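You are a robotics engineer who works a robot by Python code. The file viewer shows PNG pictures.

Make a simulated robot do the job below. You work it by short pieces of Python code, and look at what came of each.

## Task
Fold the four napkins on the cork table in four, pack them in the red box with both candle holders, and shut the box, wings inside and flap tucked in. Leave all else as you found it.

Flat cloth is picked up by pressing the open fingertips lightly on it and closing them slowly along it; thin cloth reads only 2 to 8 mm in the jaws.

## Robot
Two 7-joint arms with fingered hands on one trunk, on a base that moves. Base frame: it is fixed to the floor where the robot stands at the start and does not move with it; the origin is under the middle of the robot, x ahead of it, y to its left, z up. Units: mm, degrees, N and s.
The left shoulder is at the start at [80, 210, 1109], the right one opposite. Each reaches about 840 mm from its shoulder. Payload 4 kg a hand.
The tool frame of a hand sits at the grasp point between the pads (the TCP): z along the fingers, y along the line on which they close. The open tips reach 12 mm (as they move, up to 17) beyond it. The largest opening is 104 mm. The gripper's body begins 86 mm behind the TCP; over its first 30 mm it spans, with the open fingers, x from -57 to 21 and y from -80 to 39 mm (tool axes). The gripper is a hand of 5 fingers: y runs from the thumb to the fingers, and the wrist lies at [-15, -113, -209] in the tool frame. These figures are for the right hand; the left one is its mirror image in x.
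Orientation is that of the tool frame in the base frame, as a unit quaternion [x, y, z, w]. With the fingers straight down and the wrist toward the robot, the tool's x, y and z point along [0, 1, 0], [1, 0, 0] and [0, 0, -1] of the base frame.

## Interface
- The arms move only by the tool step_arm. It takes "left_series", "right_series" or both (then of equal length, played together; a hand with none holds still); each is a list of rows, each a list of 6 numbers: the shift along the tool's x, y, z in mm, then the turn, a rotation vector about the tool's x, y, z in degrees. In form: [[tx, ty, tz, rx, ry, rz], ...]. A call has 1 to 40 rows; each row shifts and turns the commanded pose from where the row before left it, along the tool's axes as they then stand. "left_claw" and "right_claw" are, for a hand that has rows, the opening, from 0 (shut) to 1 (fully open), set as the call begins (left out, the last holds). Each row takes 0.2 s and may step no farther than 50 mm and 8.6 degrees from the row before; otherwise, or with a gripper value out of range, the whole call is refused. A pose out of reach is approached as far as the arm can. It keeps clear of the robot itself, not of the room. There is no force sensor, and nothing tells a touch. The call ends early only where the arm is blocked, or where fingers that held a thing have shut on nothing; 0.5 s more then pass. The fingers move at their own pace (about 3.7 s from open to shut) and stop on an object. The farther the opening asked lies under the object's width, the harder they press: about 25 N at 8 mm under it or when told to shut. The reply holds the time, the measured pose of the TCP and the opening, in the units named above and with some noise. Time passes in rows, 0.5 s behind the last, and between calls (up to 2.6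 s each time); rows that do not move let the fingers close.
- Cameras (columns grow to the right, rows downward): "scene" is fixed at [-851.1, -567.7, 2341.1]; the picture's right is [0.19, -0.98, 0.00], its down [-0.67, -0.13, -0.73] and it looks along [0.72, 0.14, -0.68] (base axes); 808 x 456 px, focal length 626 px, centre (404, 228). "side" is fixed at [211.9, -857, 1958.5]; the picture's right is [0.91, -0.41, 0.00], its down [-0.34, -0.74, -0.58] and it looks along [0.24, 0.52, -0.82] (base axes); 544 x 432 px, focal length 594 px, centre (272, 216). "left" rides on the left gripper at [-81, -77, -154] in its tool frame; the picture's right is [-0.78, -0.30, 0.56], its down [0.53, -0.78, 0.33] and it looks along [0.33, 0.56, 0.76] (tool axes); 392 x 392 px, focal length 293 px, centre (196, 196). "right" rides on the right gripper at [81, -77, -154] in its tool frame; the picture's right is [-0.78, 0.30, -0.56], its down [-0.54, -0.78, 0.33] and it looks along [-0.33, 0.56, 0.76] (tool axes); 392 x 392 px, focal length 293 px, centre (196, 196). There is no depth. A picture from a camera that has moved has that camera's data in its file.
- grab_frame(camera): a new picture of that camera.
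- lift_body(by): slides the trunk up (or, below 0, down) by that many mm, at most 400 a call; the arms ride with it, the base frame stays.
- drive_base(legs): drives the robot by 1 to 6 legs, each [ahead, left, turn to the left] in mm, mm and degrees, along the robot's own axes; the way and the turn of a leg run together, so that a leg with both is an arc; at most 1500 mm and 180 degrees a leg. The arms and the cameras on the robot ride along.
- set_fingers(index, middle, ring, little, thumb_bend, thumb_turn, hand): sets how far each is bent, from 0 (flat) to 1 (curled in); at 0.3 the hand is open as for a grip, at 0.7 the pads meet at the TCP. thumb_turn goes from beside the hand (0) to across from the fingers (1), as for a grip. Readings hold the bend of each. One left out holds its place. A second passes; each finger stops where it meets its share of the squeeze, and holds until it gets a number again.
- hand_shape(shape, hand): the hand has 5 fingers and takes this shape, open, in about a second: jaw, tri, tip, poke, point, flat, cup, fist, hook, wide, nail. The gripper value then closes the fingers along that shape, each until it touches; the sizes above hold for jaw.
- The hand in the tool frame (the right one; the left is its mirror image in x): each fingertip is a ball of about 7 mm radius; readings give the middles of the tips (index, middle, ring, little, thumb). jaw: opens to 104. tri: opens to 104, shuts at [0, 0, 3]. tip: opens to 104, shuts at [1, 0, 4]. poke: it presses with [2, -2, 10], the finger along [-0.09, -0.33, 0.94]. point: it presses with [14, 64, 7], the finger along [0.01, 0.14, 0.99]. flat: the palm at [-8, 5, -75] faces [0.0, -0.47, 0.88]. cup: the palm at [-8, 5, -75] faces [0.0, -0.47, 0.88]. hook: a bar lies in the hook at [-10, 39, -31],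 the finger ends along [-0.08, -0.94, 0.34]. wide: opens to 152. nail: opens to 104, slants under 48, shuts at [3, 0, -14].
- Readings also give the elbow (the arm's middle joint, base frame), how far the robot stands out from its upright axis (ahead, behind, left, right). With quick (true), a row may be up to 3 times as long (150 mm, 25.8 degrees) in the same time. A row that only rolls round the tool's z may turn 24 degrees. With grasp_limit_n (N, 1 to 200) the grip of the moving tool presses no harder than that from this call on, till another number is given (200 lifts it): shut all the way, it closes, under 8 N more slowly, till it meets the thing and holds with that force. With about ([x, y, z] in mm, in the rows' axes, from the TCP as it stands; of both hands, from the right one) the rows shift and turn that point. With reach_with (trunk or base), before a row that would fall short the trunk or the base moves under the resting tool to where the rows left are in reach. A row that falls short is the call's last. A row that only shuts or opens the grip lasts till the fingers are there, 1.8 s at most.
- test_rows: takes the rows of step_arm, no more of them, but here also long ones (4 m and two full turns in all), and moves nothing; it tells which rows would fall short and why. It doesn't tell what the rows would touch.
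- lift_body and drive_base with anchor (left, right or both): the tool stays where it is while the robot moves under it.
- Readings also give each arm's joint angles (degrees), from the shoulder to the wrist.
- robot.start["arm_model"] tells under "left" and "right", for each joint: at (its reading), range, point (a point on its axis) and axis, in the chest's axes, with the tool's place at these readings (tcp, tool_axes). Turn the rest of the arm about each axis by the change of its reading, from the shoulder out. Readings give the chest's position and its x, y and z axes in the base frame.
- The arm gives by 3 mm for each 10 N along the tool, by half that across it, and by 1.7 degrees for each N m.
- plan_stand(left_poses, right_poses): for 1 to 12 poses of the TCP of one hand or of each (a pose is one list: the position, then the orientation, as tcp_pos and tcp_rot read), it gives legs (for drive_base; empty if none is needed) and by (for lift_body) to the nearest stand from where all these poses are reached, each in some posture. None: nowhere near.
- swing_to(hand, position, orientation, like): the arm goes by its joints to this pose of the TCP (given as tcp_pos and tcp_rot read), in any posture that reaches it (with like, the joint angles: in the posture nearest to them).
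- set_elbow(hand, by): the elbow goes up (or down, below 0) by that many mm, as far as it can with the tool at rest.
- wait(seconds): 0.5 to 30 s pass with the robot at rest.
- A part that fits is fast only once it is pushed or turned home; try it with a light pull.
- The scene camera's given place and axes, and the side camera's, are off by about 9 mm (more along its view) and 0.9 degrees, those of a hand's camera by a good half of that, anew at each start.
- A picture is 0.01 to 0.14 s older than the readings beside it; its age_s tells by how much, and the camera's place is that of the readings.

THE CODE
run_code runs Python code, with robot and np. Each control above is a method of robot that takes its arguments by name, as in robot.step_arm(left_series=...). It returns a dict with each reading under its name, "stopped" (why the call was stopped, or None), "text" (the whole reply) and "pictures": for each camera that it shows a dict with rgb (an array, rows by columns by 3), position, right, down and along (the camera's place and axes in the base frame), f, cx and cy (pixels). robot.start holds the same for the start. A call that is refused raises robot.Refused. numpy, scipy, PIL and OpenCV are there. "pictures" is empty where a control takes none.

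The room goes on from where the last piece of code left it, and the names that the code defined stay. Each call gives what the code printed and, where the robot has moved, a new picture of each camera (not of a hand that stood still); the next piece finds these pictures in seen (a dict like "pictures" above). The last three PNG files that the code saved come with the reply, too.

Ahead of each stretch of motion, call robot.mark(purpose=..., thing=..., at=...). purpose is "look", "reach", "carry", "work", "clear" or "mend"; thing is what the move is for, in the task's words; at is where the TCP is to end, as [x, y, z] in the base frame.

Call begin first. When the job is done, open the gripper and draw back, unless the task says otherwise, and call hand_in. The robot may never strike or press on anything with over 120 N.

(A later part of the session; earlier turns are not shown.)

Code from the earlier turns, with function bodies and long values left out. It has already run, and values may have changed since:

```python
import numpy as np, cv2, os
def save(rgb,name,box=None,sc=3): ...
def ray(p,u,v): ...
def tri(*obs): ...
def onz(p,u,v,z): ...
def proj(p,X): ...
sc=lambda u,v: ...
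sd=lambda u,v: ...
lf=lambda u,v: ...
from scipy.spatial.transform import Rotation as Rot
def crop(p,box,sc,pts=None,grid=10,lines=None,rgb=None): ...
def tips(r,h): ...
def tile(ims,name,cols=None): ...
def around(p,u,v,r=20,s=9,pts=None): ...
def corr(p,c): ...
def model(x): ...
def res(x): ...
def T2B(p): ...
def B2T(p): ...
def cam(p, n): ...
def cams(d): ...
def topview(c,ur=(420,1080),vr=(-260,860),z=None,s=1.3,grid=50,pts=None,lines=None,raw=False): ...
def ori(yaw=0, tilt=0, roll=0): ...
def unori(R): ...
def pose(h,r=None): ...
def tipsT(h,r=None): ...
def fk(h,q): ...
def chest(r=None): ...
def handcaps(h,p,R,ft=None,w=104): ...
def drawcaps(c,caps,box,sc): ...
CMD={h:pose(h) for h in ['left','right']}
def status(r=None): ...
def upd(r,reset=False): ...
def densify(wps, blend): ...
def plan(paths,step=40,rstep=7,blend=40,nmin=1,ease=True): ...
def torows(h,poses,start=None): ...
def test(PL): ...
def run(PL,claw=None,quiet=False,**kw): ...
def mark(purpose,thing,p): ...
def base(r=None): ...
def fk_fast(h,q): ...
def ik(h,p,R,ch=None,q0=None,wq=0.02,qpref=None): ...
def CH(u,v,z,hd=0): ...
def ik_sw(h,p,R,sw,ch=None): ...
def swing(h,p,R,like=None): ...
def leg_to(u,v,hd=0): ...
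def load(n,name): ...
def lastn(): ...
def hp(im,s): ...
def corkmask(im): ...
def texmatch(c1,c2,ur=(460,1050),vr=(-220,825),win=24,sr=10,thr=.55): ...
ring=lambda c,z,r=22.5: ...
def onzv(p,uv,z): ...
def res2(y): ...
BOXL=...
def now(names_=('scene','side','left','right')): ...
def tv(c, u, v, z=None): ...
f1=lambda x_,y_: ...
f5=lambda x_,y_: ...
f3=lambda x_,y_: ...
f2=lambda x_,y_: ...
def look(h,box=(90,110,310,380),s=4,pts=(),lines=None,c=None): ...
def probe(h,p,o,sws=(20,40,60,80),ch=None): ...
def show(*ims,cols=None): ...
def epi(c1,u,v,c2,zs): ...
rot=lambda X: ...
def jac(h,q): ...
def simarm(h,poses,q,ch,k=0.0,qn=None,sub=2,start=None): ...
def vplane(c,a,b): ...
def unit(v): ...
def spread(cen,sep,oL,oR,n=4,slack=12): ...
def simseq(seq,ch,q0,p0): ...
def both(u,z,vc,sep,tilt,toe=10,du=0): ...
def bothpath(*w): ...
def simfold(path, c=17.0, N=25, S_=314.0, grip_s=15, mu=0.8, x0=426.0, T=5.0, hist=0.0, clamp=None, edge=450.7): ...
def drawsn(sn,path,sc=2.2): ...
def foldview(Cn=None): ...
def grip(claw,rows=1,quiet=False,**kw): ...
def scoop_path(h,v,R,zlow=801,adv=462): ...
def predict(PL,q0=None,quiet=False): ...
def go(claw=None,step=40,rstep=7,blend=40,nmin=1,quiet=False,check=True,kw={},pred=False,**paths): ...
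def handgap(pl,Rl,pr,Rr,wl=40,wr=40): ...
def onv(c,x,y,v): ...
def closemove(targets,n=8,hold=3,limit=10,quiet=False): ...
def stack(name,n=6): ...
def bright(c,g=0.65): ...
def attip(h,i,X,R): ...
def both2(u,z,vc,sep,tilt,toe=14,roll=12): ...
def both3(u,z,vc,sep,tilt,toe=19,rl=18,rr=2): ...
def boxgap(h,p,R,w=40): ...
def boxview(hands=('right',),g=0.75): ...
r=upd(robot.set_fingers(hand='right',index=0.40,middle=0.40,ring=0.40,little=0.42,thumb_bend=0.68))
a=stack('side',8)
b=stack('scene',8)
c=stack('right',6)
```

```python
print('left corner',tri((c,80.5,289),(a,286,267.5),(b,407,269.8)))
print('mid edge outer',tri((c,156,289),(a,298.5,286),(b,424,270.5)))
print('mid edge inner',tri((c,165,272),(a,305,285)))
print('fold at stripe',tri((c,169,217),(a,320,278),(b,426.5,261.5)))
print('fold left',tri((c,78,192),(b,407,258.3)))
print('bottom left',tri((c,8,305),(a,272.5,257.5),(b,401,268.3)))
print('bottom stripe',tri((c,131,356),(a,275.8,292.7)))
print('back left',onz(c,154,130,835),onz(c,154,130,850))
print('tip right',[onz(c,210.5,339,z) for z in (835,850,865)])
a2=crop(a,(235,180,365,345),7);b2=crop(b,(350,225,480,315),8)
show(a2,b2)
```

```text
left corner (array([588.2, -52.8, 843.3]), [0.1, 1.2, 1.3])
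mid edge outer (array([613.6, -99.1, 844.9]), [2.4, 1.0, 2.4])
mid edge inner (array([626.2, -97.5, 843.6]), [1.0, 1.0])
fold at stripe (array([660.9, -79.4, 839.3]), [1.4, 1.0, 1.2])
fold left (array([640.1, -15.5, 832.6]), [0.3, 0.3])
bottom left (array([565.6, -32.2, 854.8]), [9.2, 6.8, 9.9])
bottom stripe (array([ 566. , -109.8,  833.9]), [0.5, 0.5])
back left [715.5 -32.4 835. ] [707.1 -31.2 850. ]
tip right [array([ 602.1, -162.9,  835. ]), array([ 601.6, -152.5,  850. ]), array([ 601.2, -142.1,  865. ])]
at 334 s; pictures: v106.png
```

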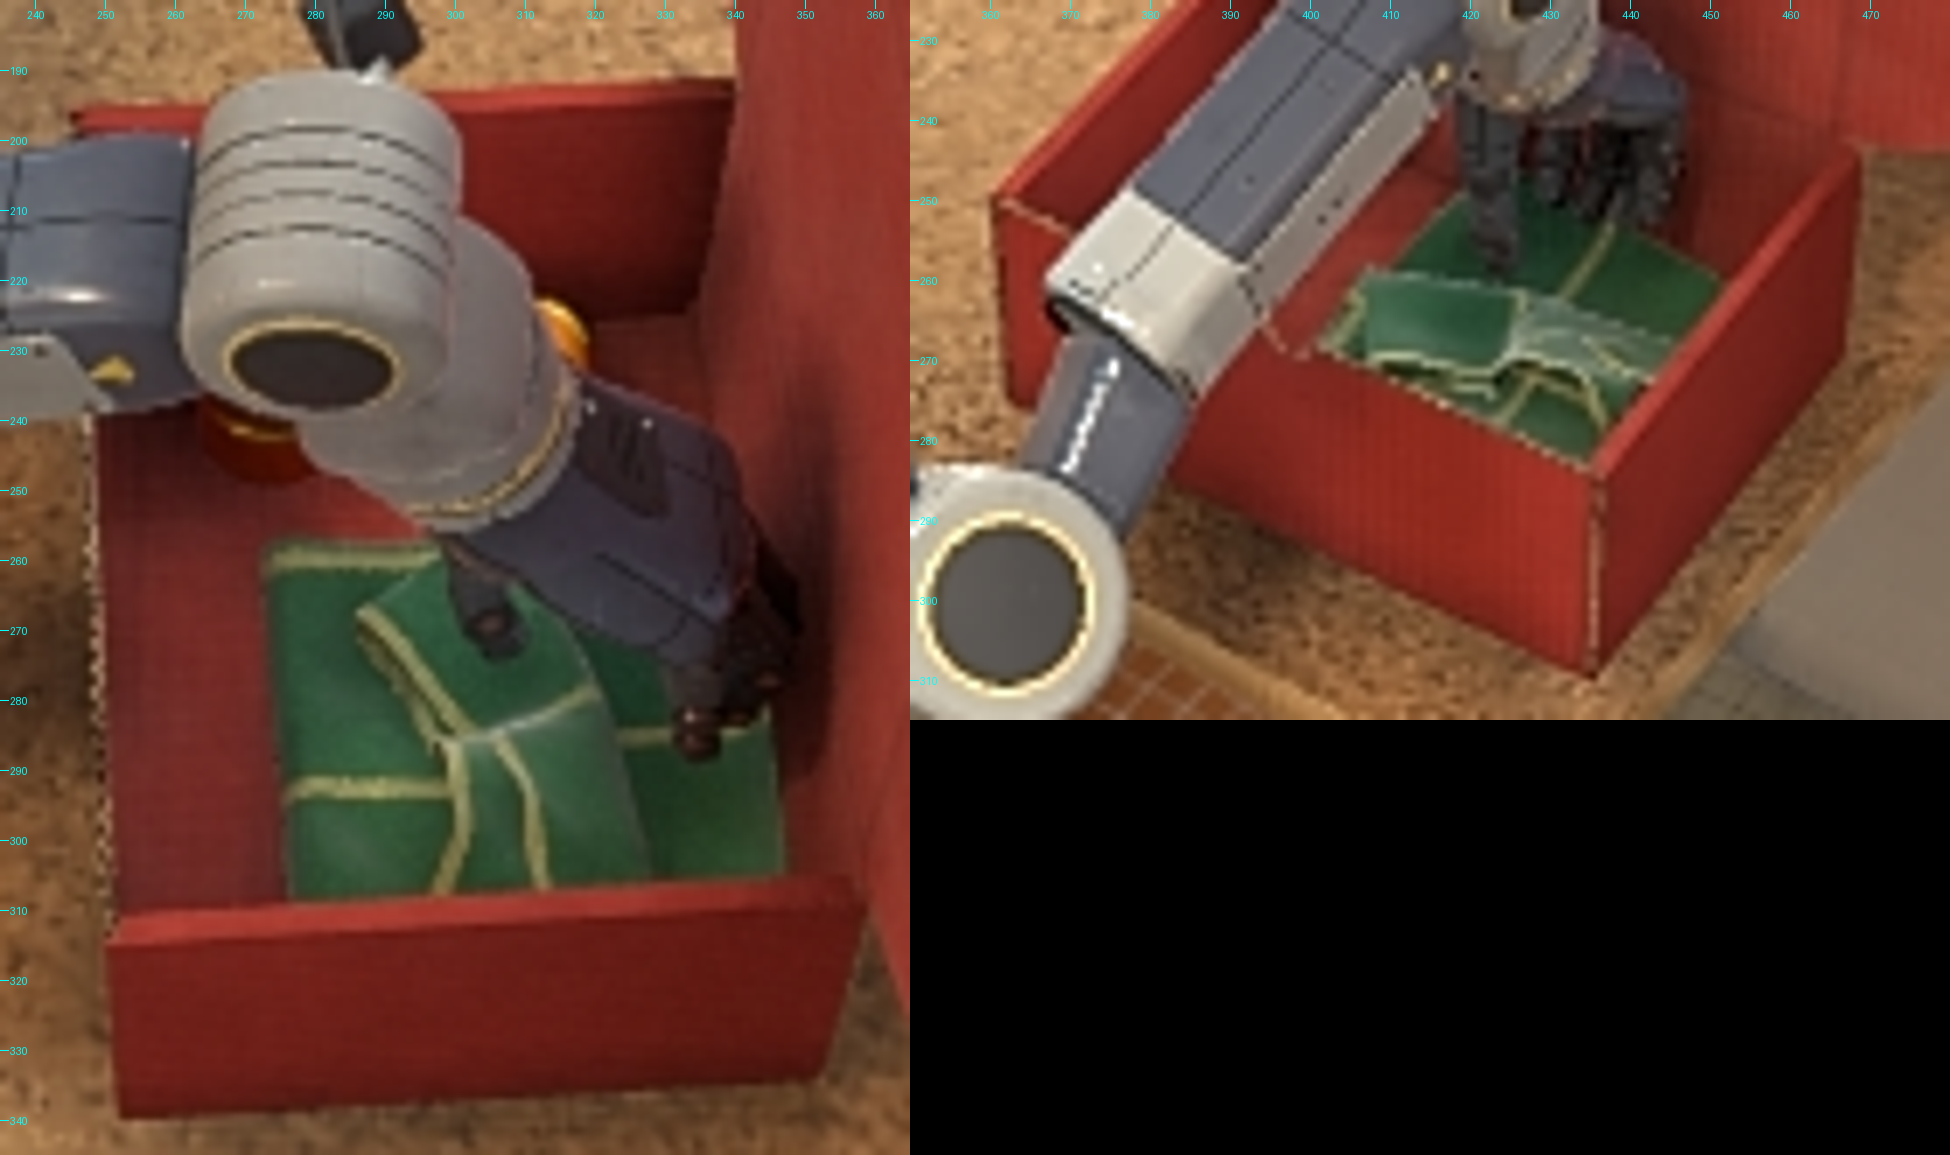

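```python
print('FR',onz(a,250.2,315,939),onz(b,435.6,283.6,939),tri((a,250.2,315),(b,435.6,283.6)))
print('FL',onz(a,245,195.2,939),onz(b,360.3,249.2,939),tri((a,245,195.2),(b,360.3,249.2)))
print('BR',onz(a,358.7,309.8,939),onz(b,469,244.5,939))
BX=dict(o=np.array([499.5,-62,0]),c=np.array([499.5,-62,0]),a=0.)
def setbox(u,v,ang): BX['c']=np.array([u,v,0.]);BX['a']=ang
def bT(p): return Rot.from_euler('z',BX['a'],degrees=True).apply(np.array(p,float)-BX['o'])+BX['c']
def bI(p): return Rot.from_euler('z',-BX['a'],degrees=True).apply(np.array(p,float)-BX['c'])+BX['o']
_boxgap0=globals().get('_boxgap0',boxgap)
def boxgap(h,p,R,w=40): return _boxgap0(h,bI(p),Rot.from_euler('z',-BX['a'],degrees=True)*R,w)
setbox(511,-66,2.6)
L=[bT(l) for l in BOXL]
show(crop(a,(235,180,365,345),7,lines=L),crop(b,(350,225,480,315),8,lines=L))
```

```text
FR [ 515.4 -210.3  939. ] [ 518.2 -205.3  939. ] (array([ 515.5, -209. ,  941.6]), [2.3, 2.3])
FL [501.9  69.3 939. ] [503.5  68.3 939. ] (array([502. ,  67.3, 941.2]), [0.3, 0.3])
BR [ 719.1 -202.1  939. ] [ 717.9 -201.   939. ]
at 334 s; pictures: v107.png
```

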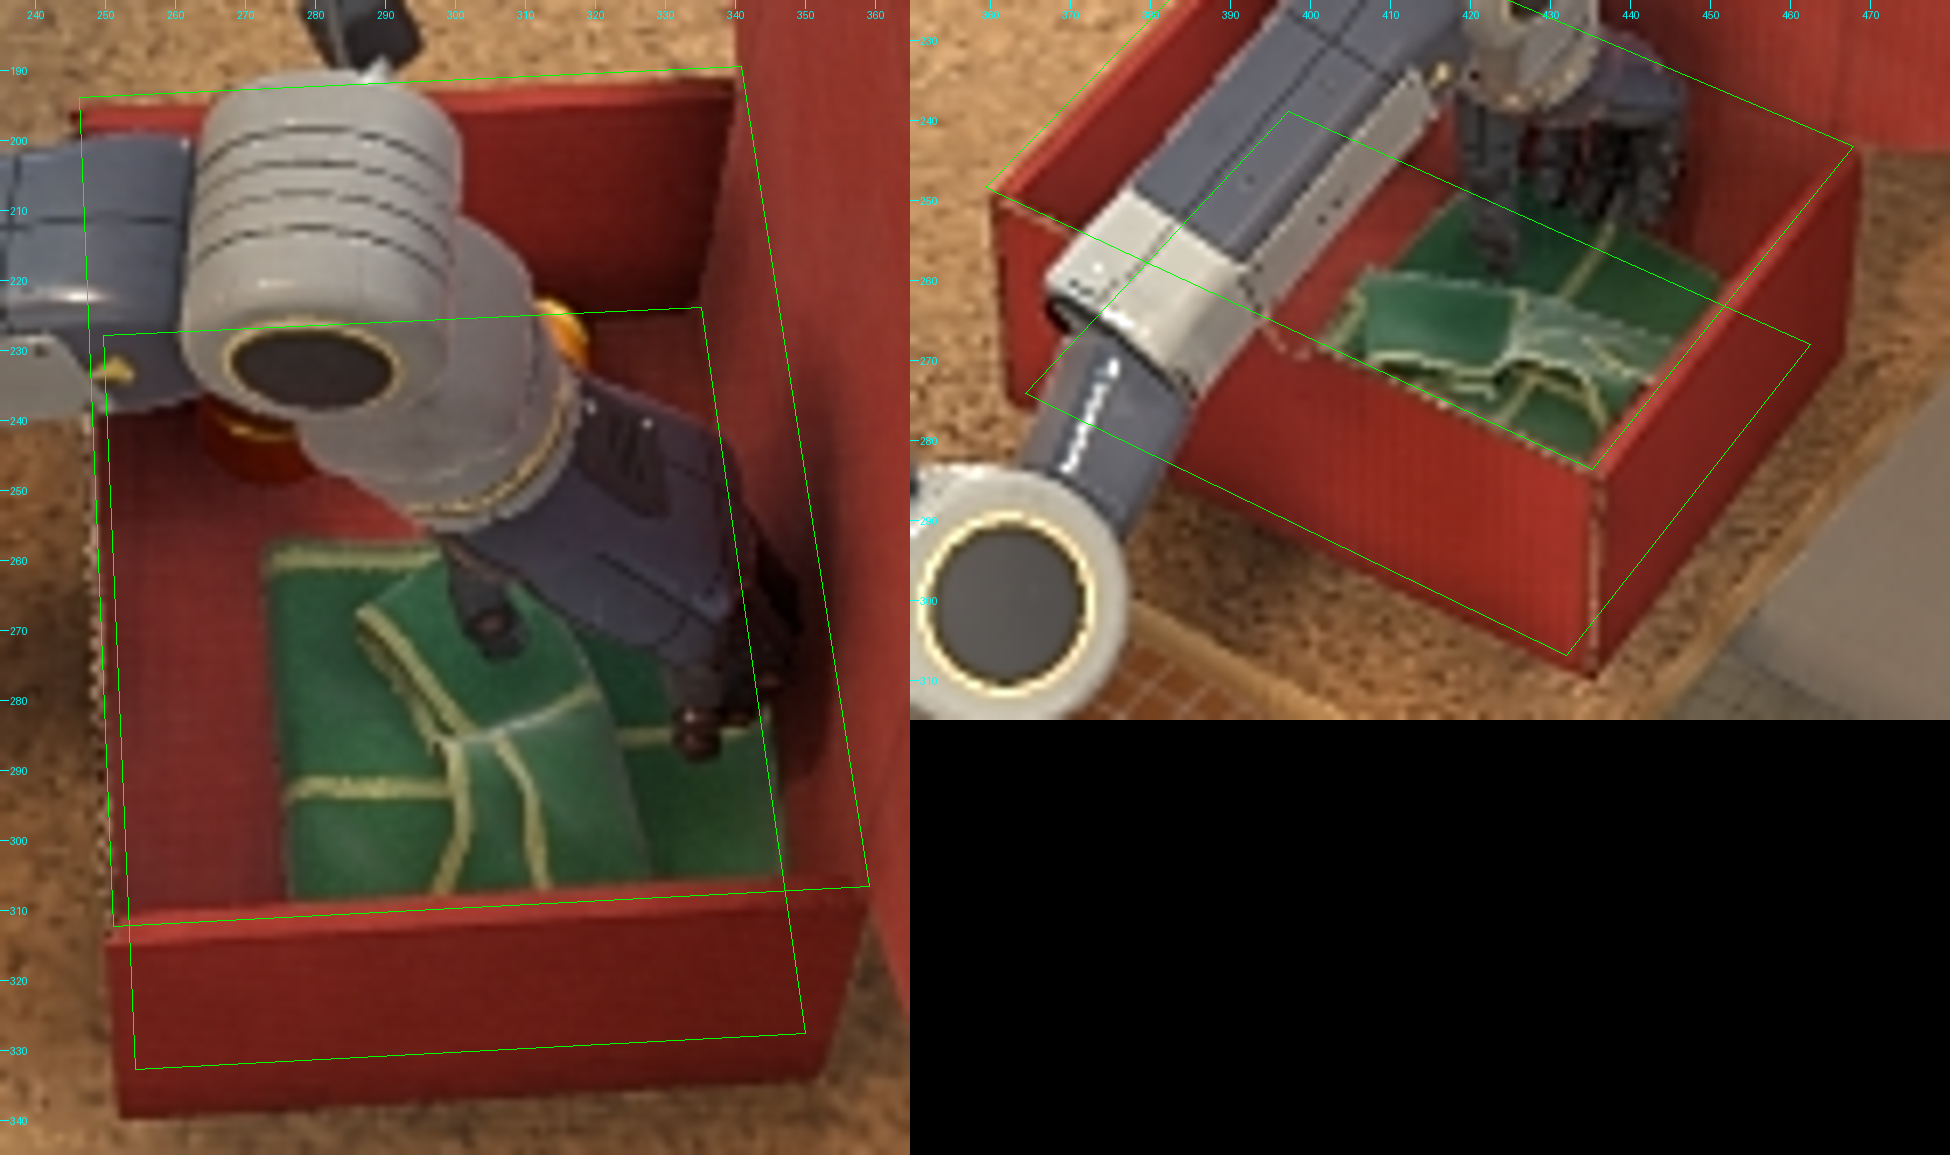

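```python
setbox(509.5,-70.5,2.7)
print([onz(c,*p,847) for p in [(175,297),(195,305),(212,315)]])
W=[((598,-110,875),ori(8,-17)),((590,-110,844),ori(8,-17)),((612,-108,843),ori(10,-10)),((640,-92,856),ori(12,0)),((668,-78,856),ori(12,10)),((690,-72,846),ori(10,20))]
for w in W:
    p,R=w;print(p,unori(R).round(0),boxgap('right',p,R,w=0),(R.apply([6,7,4])+p).round(0),(R.apply([-27,8,0])+p).round(0),(R.apply([0,-8,3])+p).round(0))
predict(plan(dict(right=W),step=15))
```

```text
[array([ 613.8, -112.4,  847. ]), array([ 616.5, -130. ,  847. ]), array([ 616.9, -147. ,  847. ])]
(598, -110, 875) [  8. -17.   0.] {'front': 49, 'left': 128, 'right': 26, 'back': 46, 'lid': 50, 'floor': 38} [ 603. -103.  869.] [ 609. -136.  873.] [ 590. -111.  874.]
(590, -110, 844) [  8. -17.   0.] {'front': 41, 'left': 105, 'right': 27, 'back': 54, 'lid': 66, 'floor': 7} [ 595. -103.  838.] [ 601. -136.  842.] [ 582. -111.  843.]
(612, -108, 843) [ 10. -10.   0.] {'front': 50, 'left': 104, 'right': 28, 'back': 39, 'lid': 51, 'floor': 7} [ 617. -101.  838.] [ 624. -133.  842.] [ 604. -109.  841.]
(640, -92, 856) [12. -0.  0.] {'front': 55, 'left': 99, 'right': 42, 'back': 22, 'lid': 27, 'floor': 21} [646. -85. 852.] [ 653. -117.  856.] [632. -94. 853.]
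(668, -78, 856) [12. 10.  0.] {'front': 48, 'left': 81, 'right': 53, 'back': 3, 'lid': 10, 'floor': 21} [674. -71. 853.] [ 681. -103.  857.] [661. -80. 852.]
(690, -72, 846) [10. 20.  0.] {'front': 20, 'left': 60, 'right': 50, 'back': -10, 'lid': 7, 'floor': 10} [697. -65. 845.] [702. -97. 849.] [684. -73. 840.]
 pred right q [ 92  28 -63  89  62 -56 -45] elb [253.   6. 929.] counter gap 802 table/box gap 95 margins [ 15  74  80  56 102  26 127] max j6 -56 min j2 28
at 334 s; pictures: none, as the robot has not moved
```

```python
W=[((603,-108,880),ori(6,-9,3)),((591,-108,862),ori(6,-7,4)),((591,-108,843.5),ori(6,-7,5))]
for w in W:
    p,R=w;print(p,unori(R).round(0),boxgap('right',p,R,w=0),(R.apply([6,7,4])+p).round(0),(R.apply([-27,8,0])+p).round(0),(R.apply([0,-8,3])+p).round(0))
mark('mend','green napkin',W[-1][0])
go(right=W,claw={'right':0},step=12,blend=10,kw=dict(grasp_limit_n=10))
print(tipsT('right'))
C=boxview()
```

```text
(603, -108, 880) [ 6. -9.  3.] {'front': 48, 'left': 135, 'right': 24, 'back': 50, 'lid': 53, 'floor': 43} [ 609. -101.  875.] [ 614. -134.  877.] [ 595. -109.  878.]
(591, -108, 862) [ 6. -7.  4.] {'front': 32, 'left': 123, 'right': 21, 'back': 64, 'lid': 68, 'floor': 25} [ 597. -101.  858.] [ 602. -134.  859.] [ 583. -109.  860.]
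(591, -108, 843.5) [ 6. -7.  5.] {'front': 29, 'left': 114, 'right': 20, 'back': 64, 'lid': 72, 'floor': 7} [ 597. -101.  839.] [ 602. -134.  840.] [ 583. -109.  842.]
t=335.9 stopped=None base [192. 343.] hd -0.4 chest z 1198
  left [ 769.3  546.7 1085.4] [-15.6  15.1  -5.2] w 31.3 err [ 0.1  0.  -0.2] elb [ 424.  808. 1123.] q [ 56  77 -66 101  63 -66  26]
  right [ 592.1 -108.4  843.2] [ 6.  -6.9  5.2] w 4.2 err [ 1.1 -0.4 -0.3] elb [243. -48. 963.] q [ 94  40 -65  91  56 -82 -27]
[[ 603.41 -100.59  838.19]
 [ 607.44 -117.89  836.53]
 [ 610.11 -134.18  838.87]
 [ 609.2  -151.    849.62]
 [ 590.97 -108.9   839.77]]
scaled 0.875
at 336 s; pictures: scene, right, side, v108.png
```

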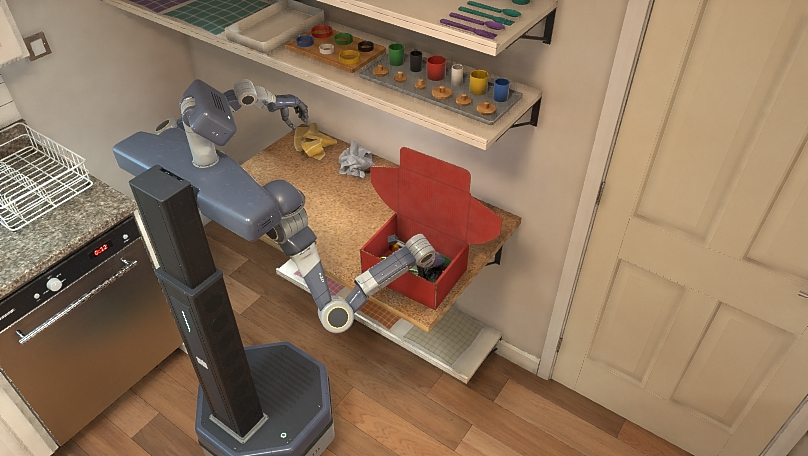

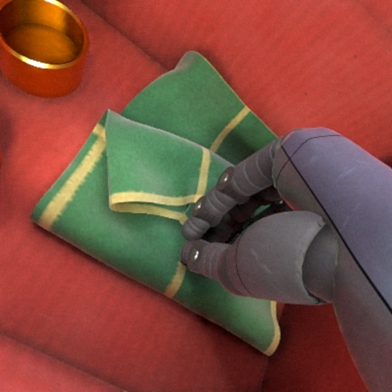

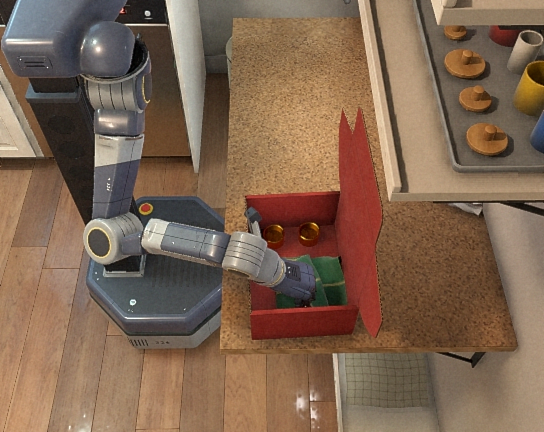

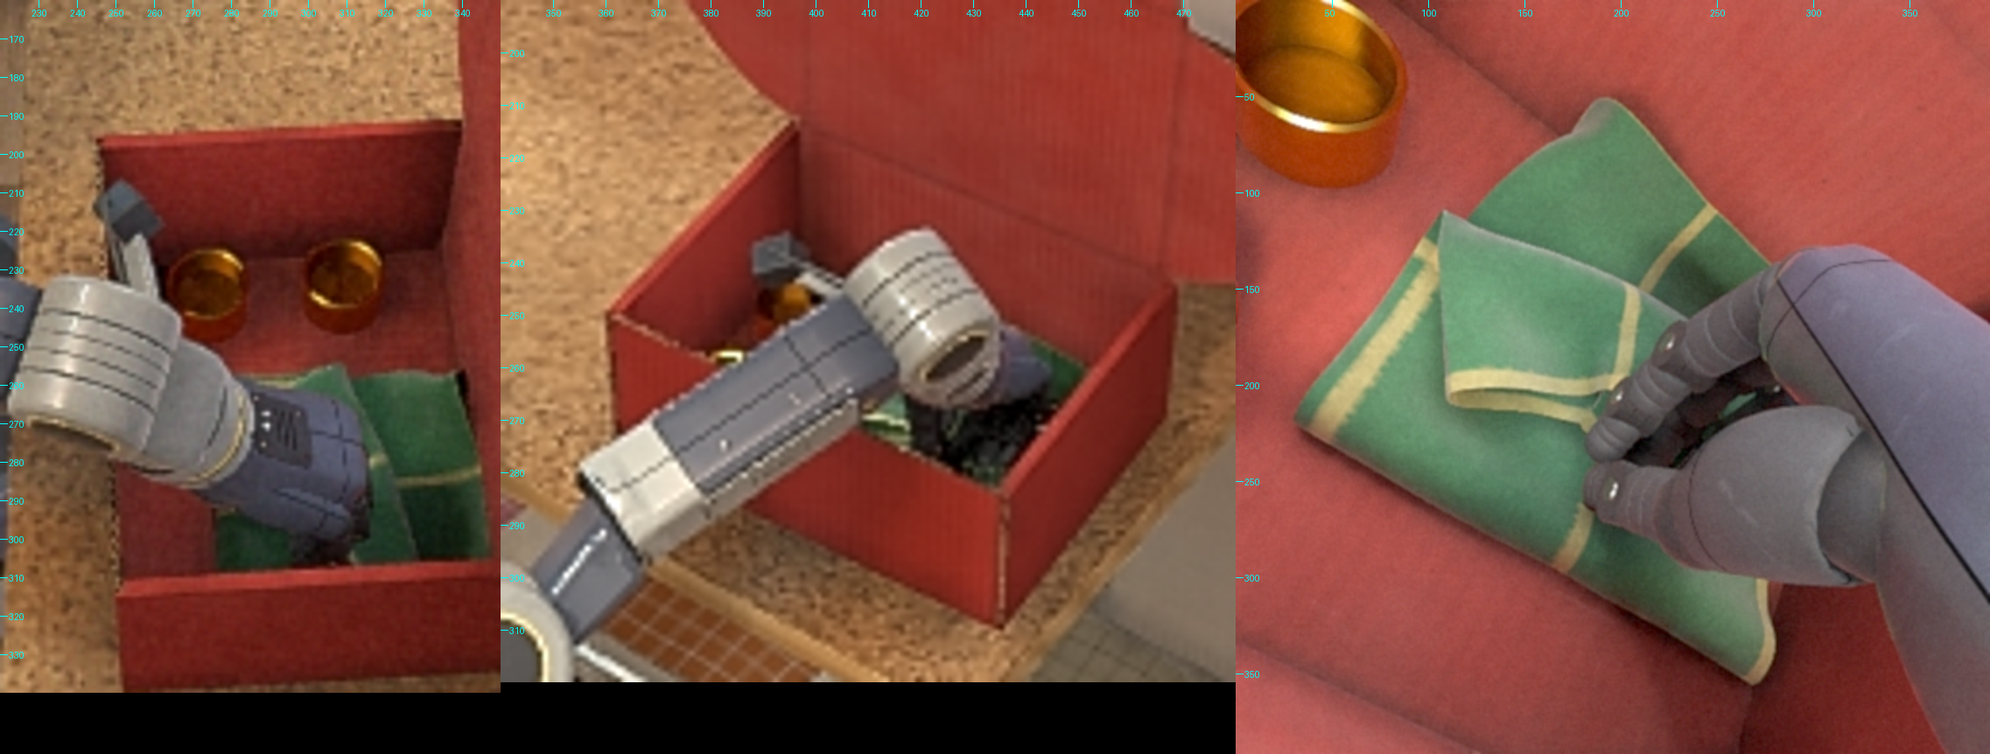

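```python
W=[((593,-108,843.5),ori(6,-5,5)),((612,-106,844),ori(7,3,5)),((636,-97,858),ori(8,10,4))]
for w in W:
    p,R=w;print(p,unori(R).round(0),boxgap('right',p,R,w=0),(R.apply([6,7,4])+p).round(0),(R.apply([-27,8,0])+p).round(0),(R.apply([0,-8,3])+p).round(0))
go(right=W,step=8,rstep=4,blend=10,pred=True)
print(tipsT('right'))
C=boxview()
```

```text
(593, -108, 843.5) [ 6. -5.  5.] {'front': 26, 'left': 113, 'right': 20, 'back': 64, 'lid': 72, 'floor': 7} [ 599. -101.  839.] [ 604. -134.  840.] [ 585. -109.  841.]
(612, -106, 844) [7. 3. 5.] {'front': 19, 'left': 108, 'right': 21, 'back': 54, 'lid': 61, 'floor': 8} [618. -99. 841.] [ 623. -132.  842.] [ 604. -107.  841.]
(636, -97, 858) [ 8. 10.  4.] {'front': 26, 'left': 101, 'right': 29, 'back': 36, 'lid': 42, 'floor': 23} [643. -90. 856.] [ 648. -123.  858.] [629. -98. 854.]
 pred right q [ 96  33 -62  92  61 -70 -37] elb [241. -16. 942.] counter gap 825 table/box gap 137 margins [ 10  85  82  55 103  34 135] max j6 -70 min j2 33
t=338.9 stopped=None base [192. 343.] hd -0.4 chest z 1198
  left [ 769.3  546.7 1085.4] [-15.6  15.1  -5.2] w 31.3 err [ 0.1  0.  -0.2] elb [ 424.  808. 1123.] q [ 56  77 -66 101  63 -66  26]
  right [637.2 -97.1 858.2] [7.8 9.9 3.9] w 0.0 err [ 1.2 -0.1  0.2] elb [253.  -1. 932.] q [ 92  30 -55  92  57 -74 -38]
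[[ 642.85  -88.61  855.01]
 [ 642.5  -106.74  854.62]
 [ 640.12 -124.32  855.57]
 [ 641.59 -139.82  867.51]
 [ 637.08  -98.13  855.54]]
scaled 0.875
at 339 s; pictures: scene, right, side, v109.png
```

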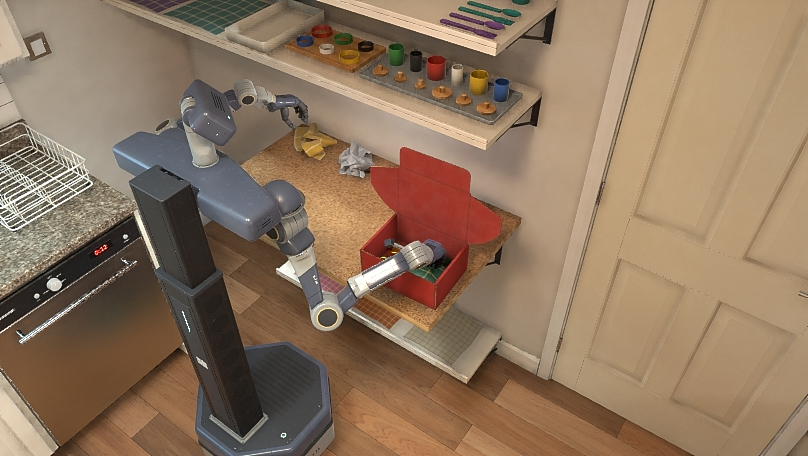

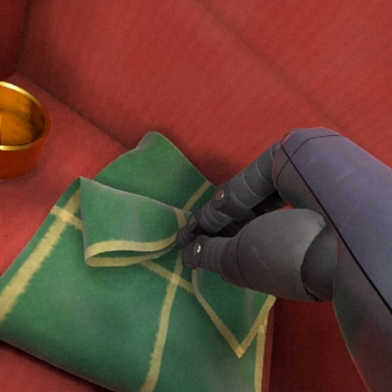

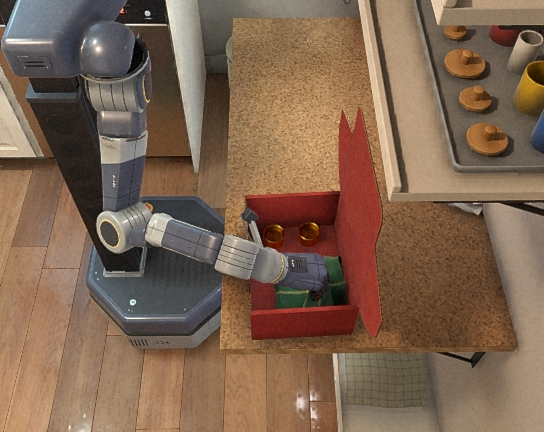

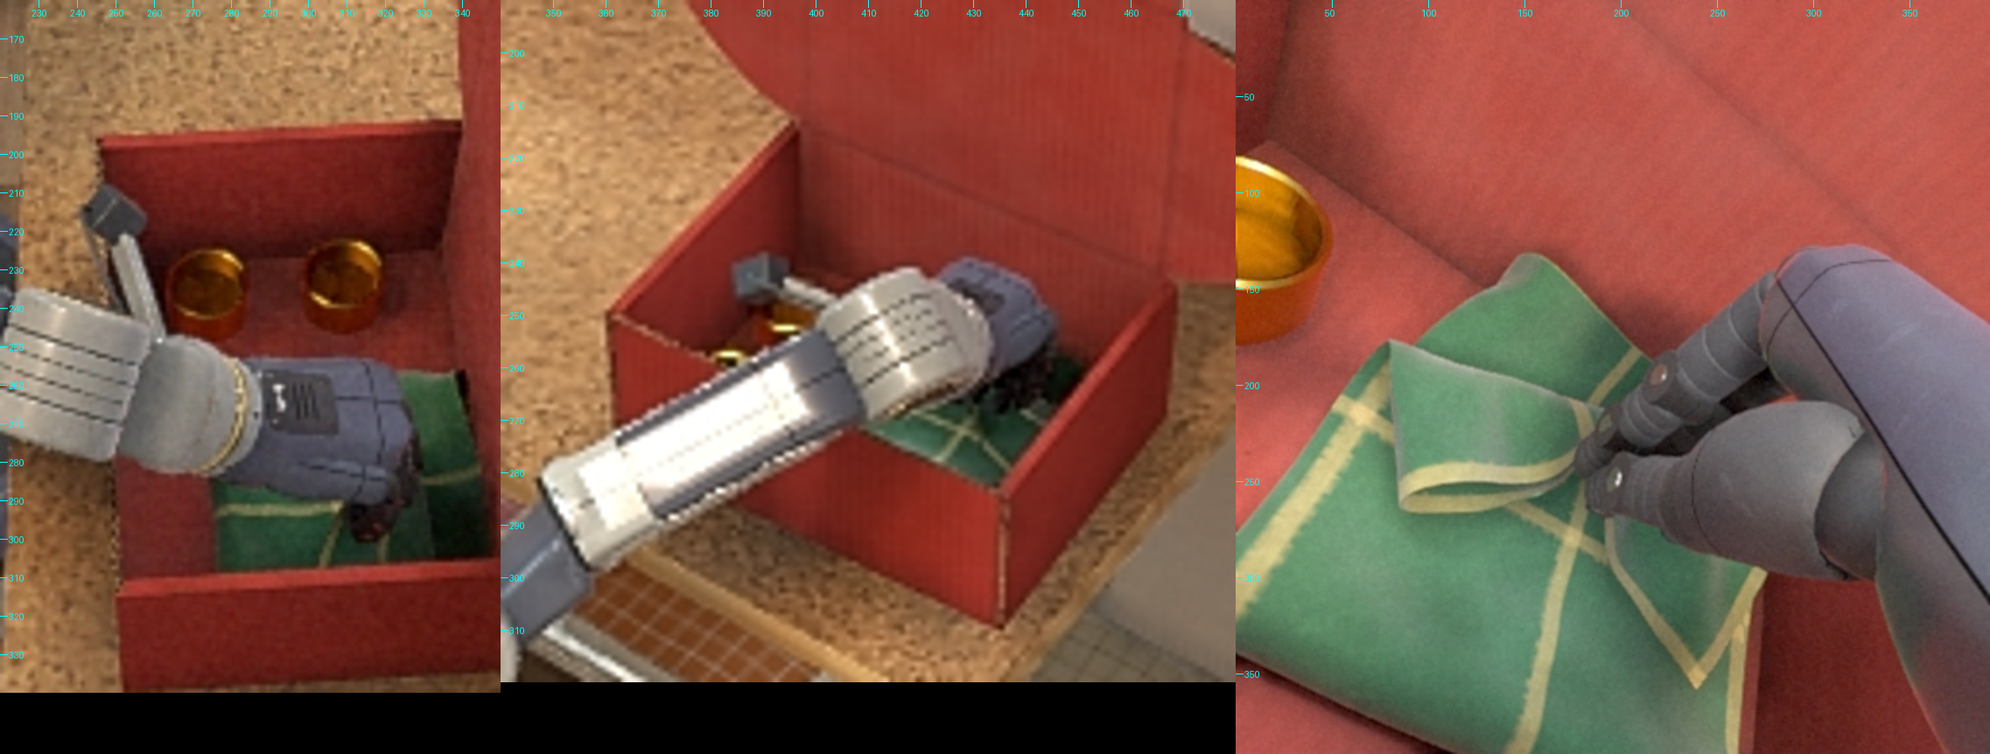

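```python
c2=stack('right',6)
show(crop(bright(c2),(50,110,300,380),5,grid=20,pts=tipsT('right')))
for p in [(87,264),(240,356),(80,178),(178,237),(181,210),(194,272)]: print(p,[onz(c2,*p,z) for z in (832,845,860,875)])
```

```text
(87, 264) [array([606.8, -50.2, 832. ]), array([601.1, -49.6, 845. ]), array([594.4, -48.9, 860. ]), array([587.8, -48.2, 875. ])]
(240, 356) [array([ 609.7, -161. ,  832. ]), array([ 603.8, -151.4,  845. ]), array([ 596.8, -140.4,  860. ]), array([ 589.9, -129.3,  875. ])]
(80, 178) [array([650.9, -15.8, 832. ]), array([641.6, -18. , 845. ]), array([630.9, -20.5, 860. ]), array([620.1, -23. , 875. ])]
(178, 237) [array([657.7, -90.7, 832. ]), array([647.8, -86.8, 845. ]), array([636.4, -82.3, 860. ]), array([625. , -77.8, 875. ])]
(181, 210) [array([679.7, -83.9, 832. ]), array([668. , -80.5, 845. ]), array([654.6, -76.7, 860. ]), array([641.1, -72.8, 875. ])]
(194, 272) [array([ 641.5, -111.4,  832. ]), array([ 633. , -105.8,  845. ]), array([623.1, -99.4, 860. ]), array([613.2, -93. , 875. ])]
at 341 s; pictures: v110.png
```

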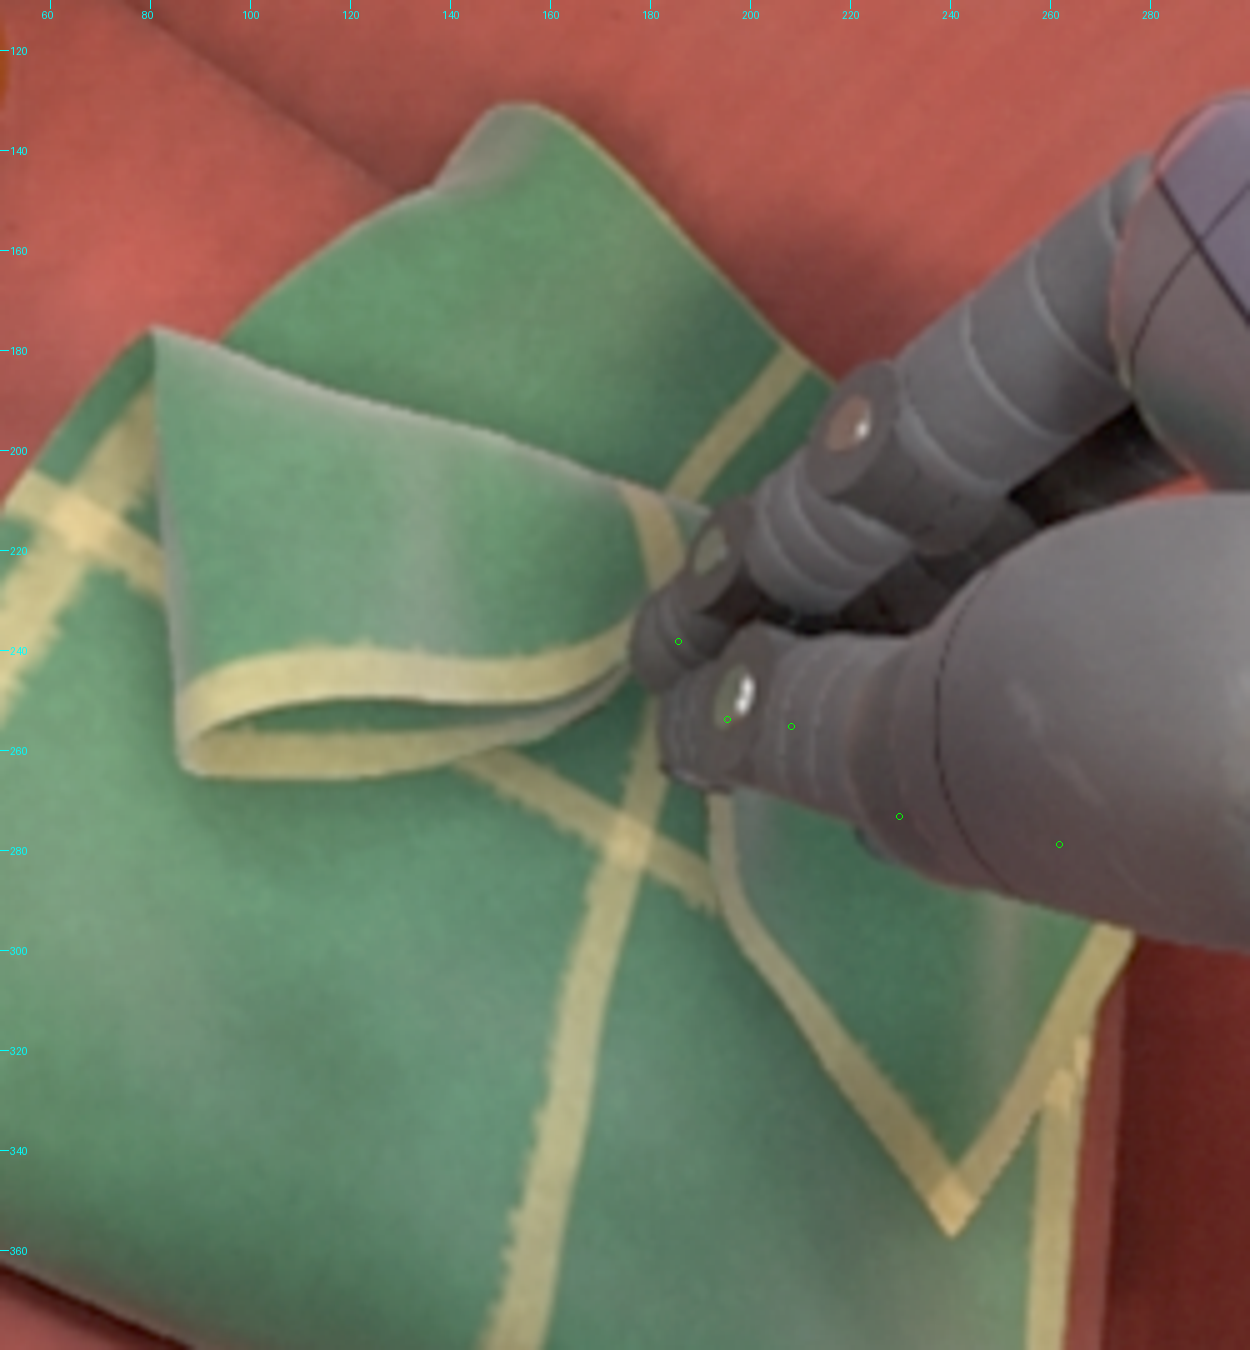

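```python
W=[((658,-92,860),ori(6,16,3)),((679,-88,853),ori(5,22,3))]
for w in W:
    p,R=w;print(p,unori(R).round(0),boxgap('right',p,R,w=0),(R.apply([6,7,4])+p).round(0),(R.apply([-27,8,0])+p).round(0),(R.apply([0,-8,3])+p).round(0))
go(right=W,step=9,rstep=4,blend=10,pred=True)
C=boxview()
```

```text
(658, -92, 860) [ 6. 16.  3.] {'front': 25, 'left': 86, 'right': 33, 'back': 18, 'lid': 28, 'floor': 24} [665. -85. 858.] [ 668. -118.  861.] [651. -92. 855.]
(679, -88, 853) [ 5. 22.  3.] {'front': 12, 'left': 72, 'right': 36, 'back': 2, 'lid': 16, 'floor': 17} [686. -81. 852.] [ 689. -114.  855.] [673. -88. 847.]
 pred right q [ 91  23 -54  90  60 -59 -45] elb [258.  32. 918.] counter gap 776 table/box gap 120 margins [ 15  89  92  55 104  43 127] max j6 -59 min j2 23
t=344.8 stopped=None base [192. 343.] hd -0.4 chest z 1198
  left [ 769.4  546.8 1085.3] [-15.6  15.1  -5.2] w 31.3 err [ 0.1  0.2 -0.3] elb [ 423.  807. 1123.] q [ 56  77 -66 101  63 -66  26]
  right [680.  -87.6 852.7] [ 5.1 21.9  3.1] w 0.0 err [ 1.   0.4 -0.3] elb [259.  33. 916.] q [ 90  22 -53  90  60 -60 -45]
scaled 0.875
at 345 s; pictures: scene, right, side, v111.png
```

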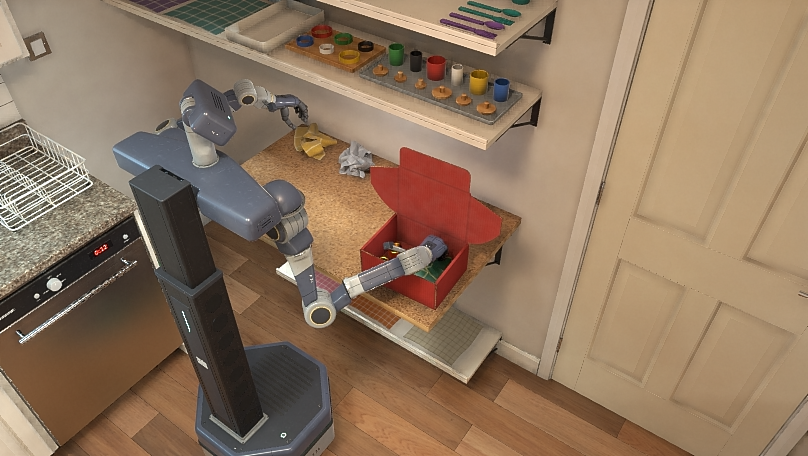

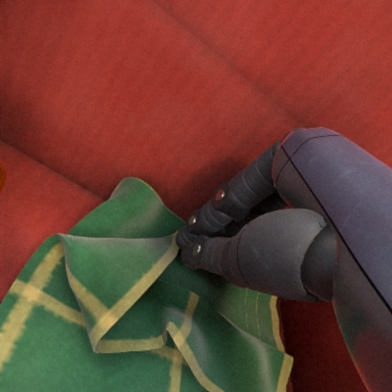

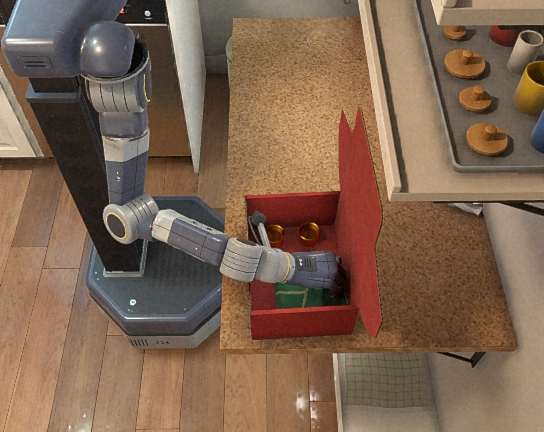

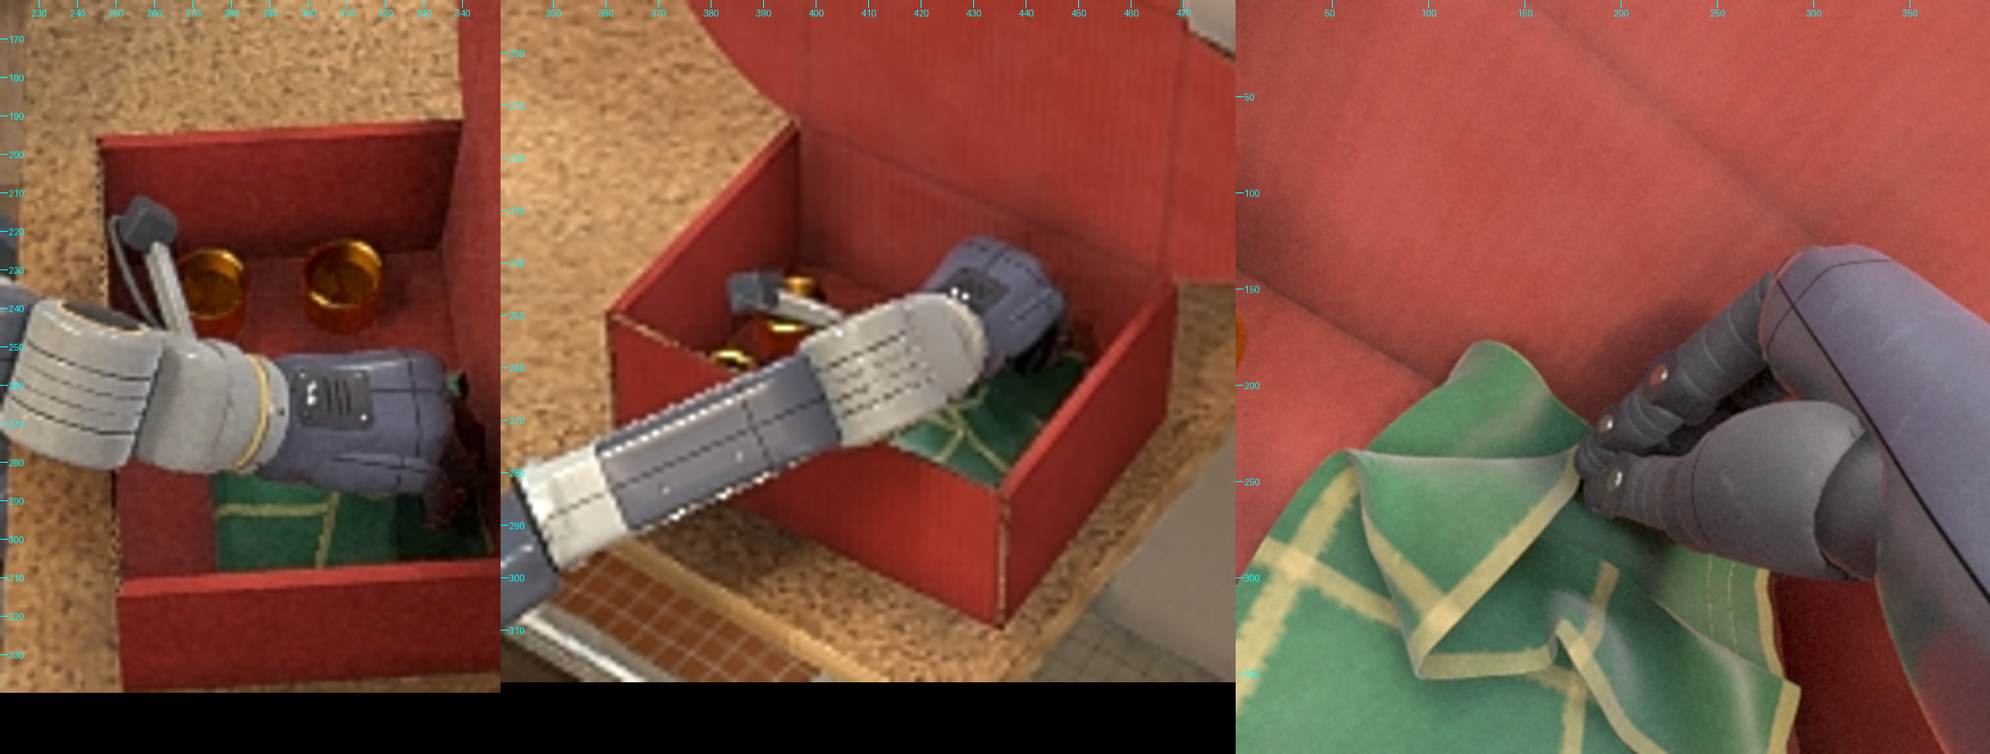

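```python
c3=stack('right',6);b3=stack('scene',8)
show(crop(bright(c3),(20,160,320,392),4.4,grid=20),crop(bright(b3,.8),(405,250,455,290),13))
```

```text
at 347 s; pictures: v112.png
```

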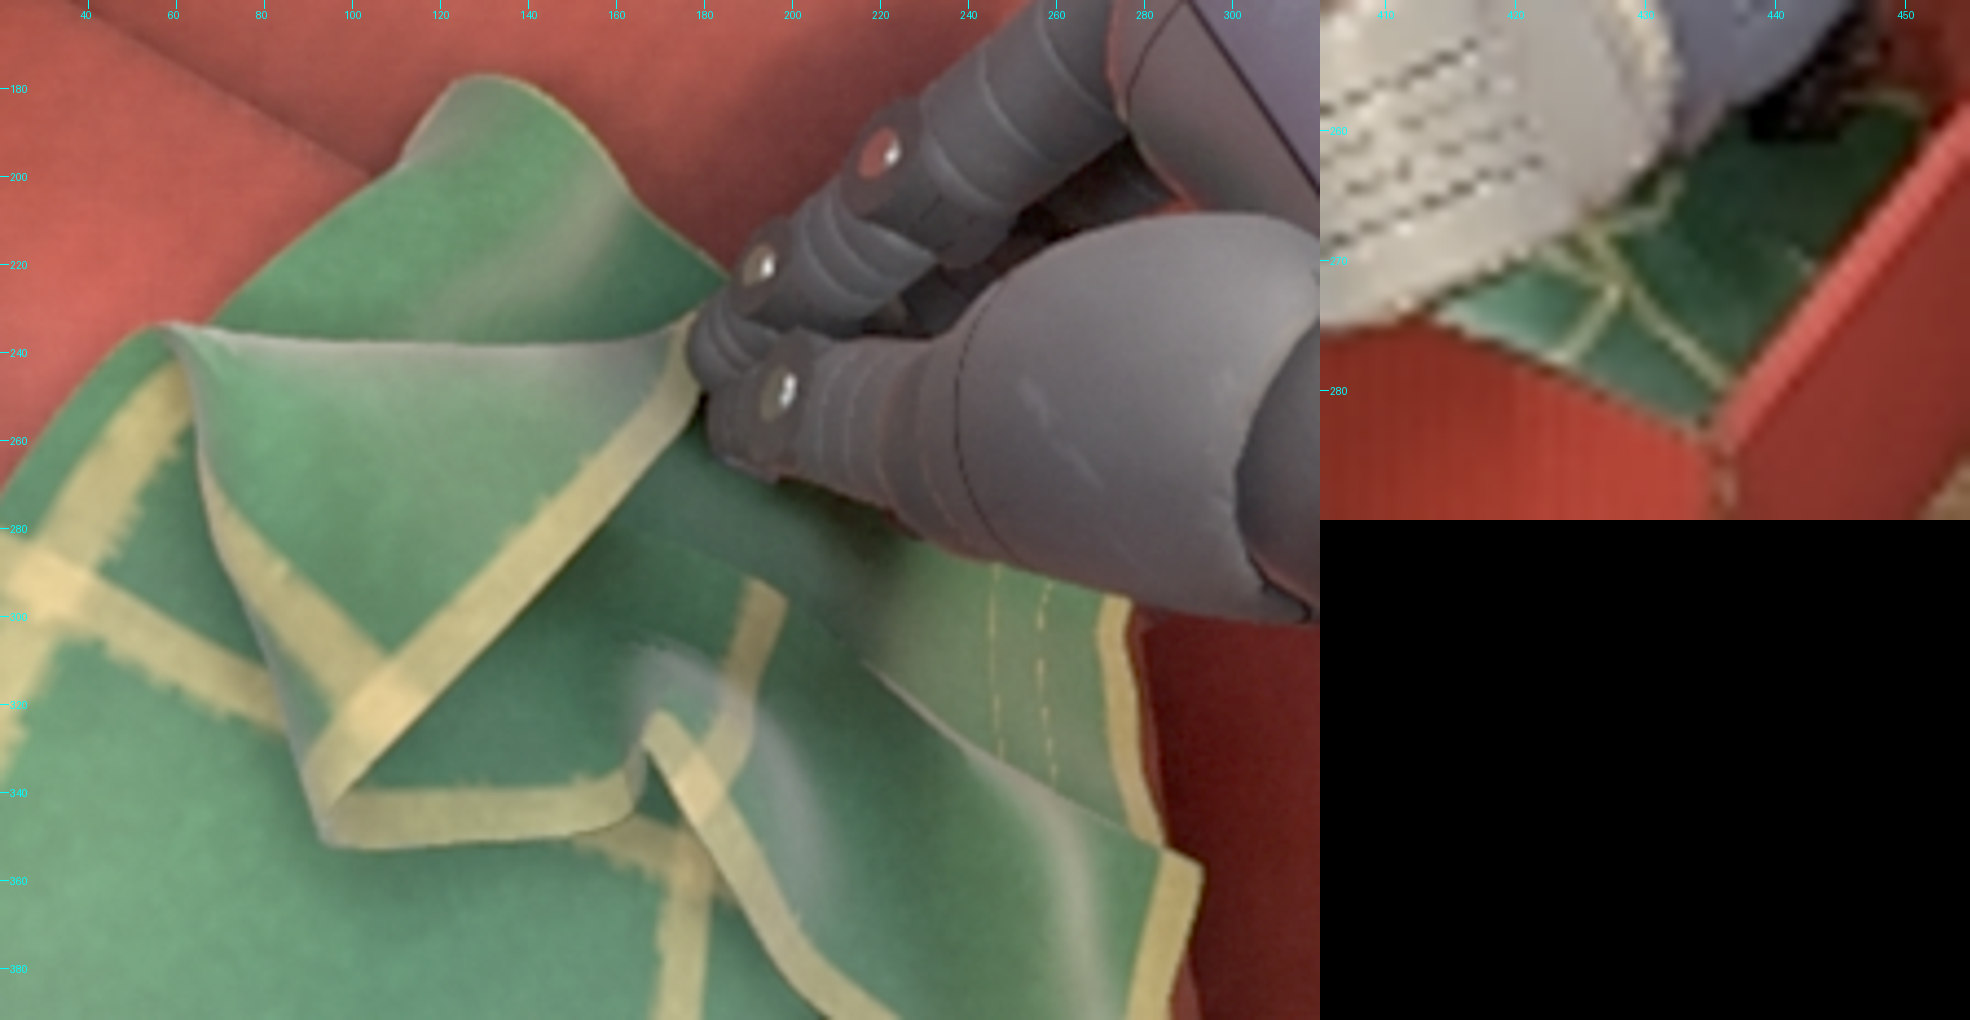

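```python
W=[((668,-88,884),ori(8,18,3)),((596,-88,884),ori(14,-4,3))]
for w in W:
    p,R=w;print(p,boxgap('right',p,R,w=0))
mark('mend','green napkin',W[-1][0])
go(right=W,step=25,rstep=6,blend=20,pred=True)
c4=stack('right',6);a4=stack('side',8);b4=stack('scene',8)
show(crop(bright(c4),(40,30,320,340),3.6,grid=20),crop(bright(a4,.8),(270,240,355,320),11))
```

```text
(668, -88, 884) {'front': 45, 'left': 99, 'right': 41, 'back': 9, 'lid': 16, 'floor': 48}
(596, -88, 884) {'front': 38, 'left': 122, 'right': 49, 'back': 61, 'lid': 63, 'floor': 48}
 pred right q [ 90  39 -57  96  57 -89 -32] elb [258. -43. 959.] counter gap 784 table/box gap 119 margins [ 17  85  90  51 104  26 129] max j6 -62 min j2 24
t=349.0 stopped=None base [192. 343.] hd -0.4 chest z 1198
  left [ 769.3  546.7 1085.4] [-15.6  15.1  -5.2] w 31.3 err [ 0.1  0.  -0.2] elb [ 423.  807. 1123.] q [ 56  77 -66 101  63 -66  26]
  right [596.4 -88.4 883.8] [14.1 -4.   2.9] w 0.0 err [ 0.4 -0.4 -0.2] elb [257. -44. 958.] q [ 90  39 -57  96  57 -89 -32]
at 349 s; pictures: scene, right, side, v113.png
```

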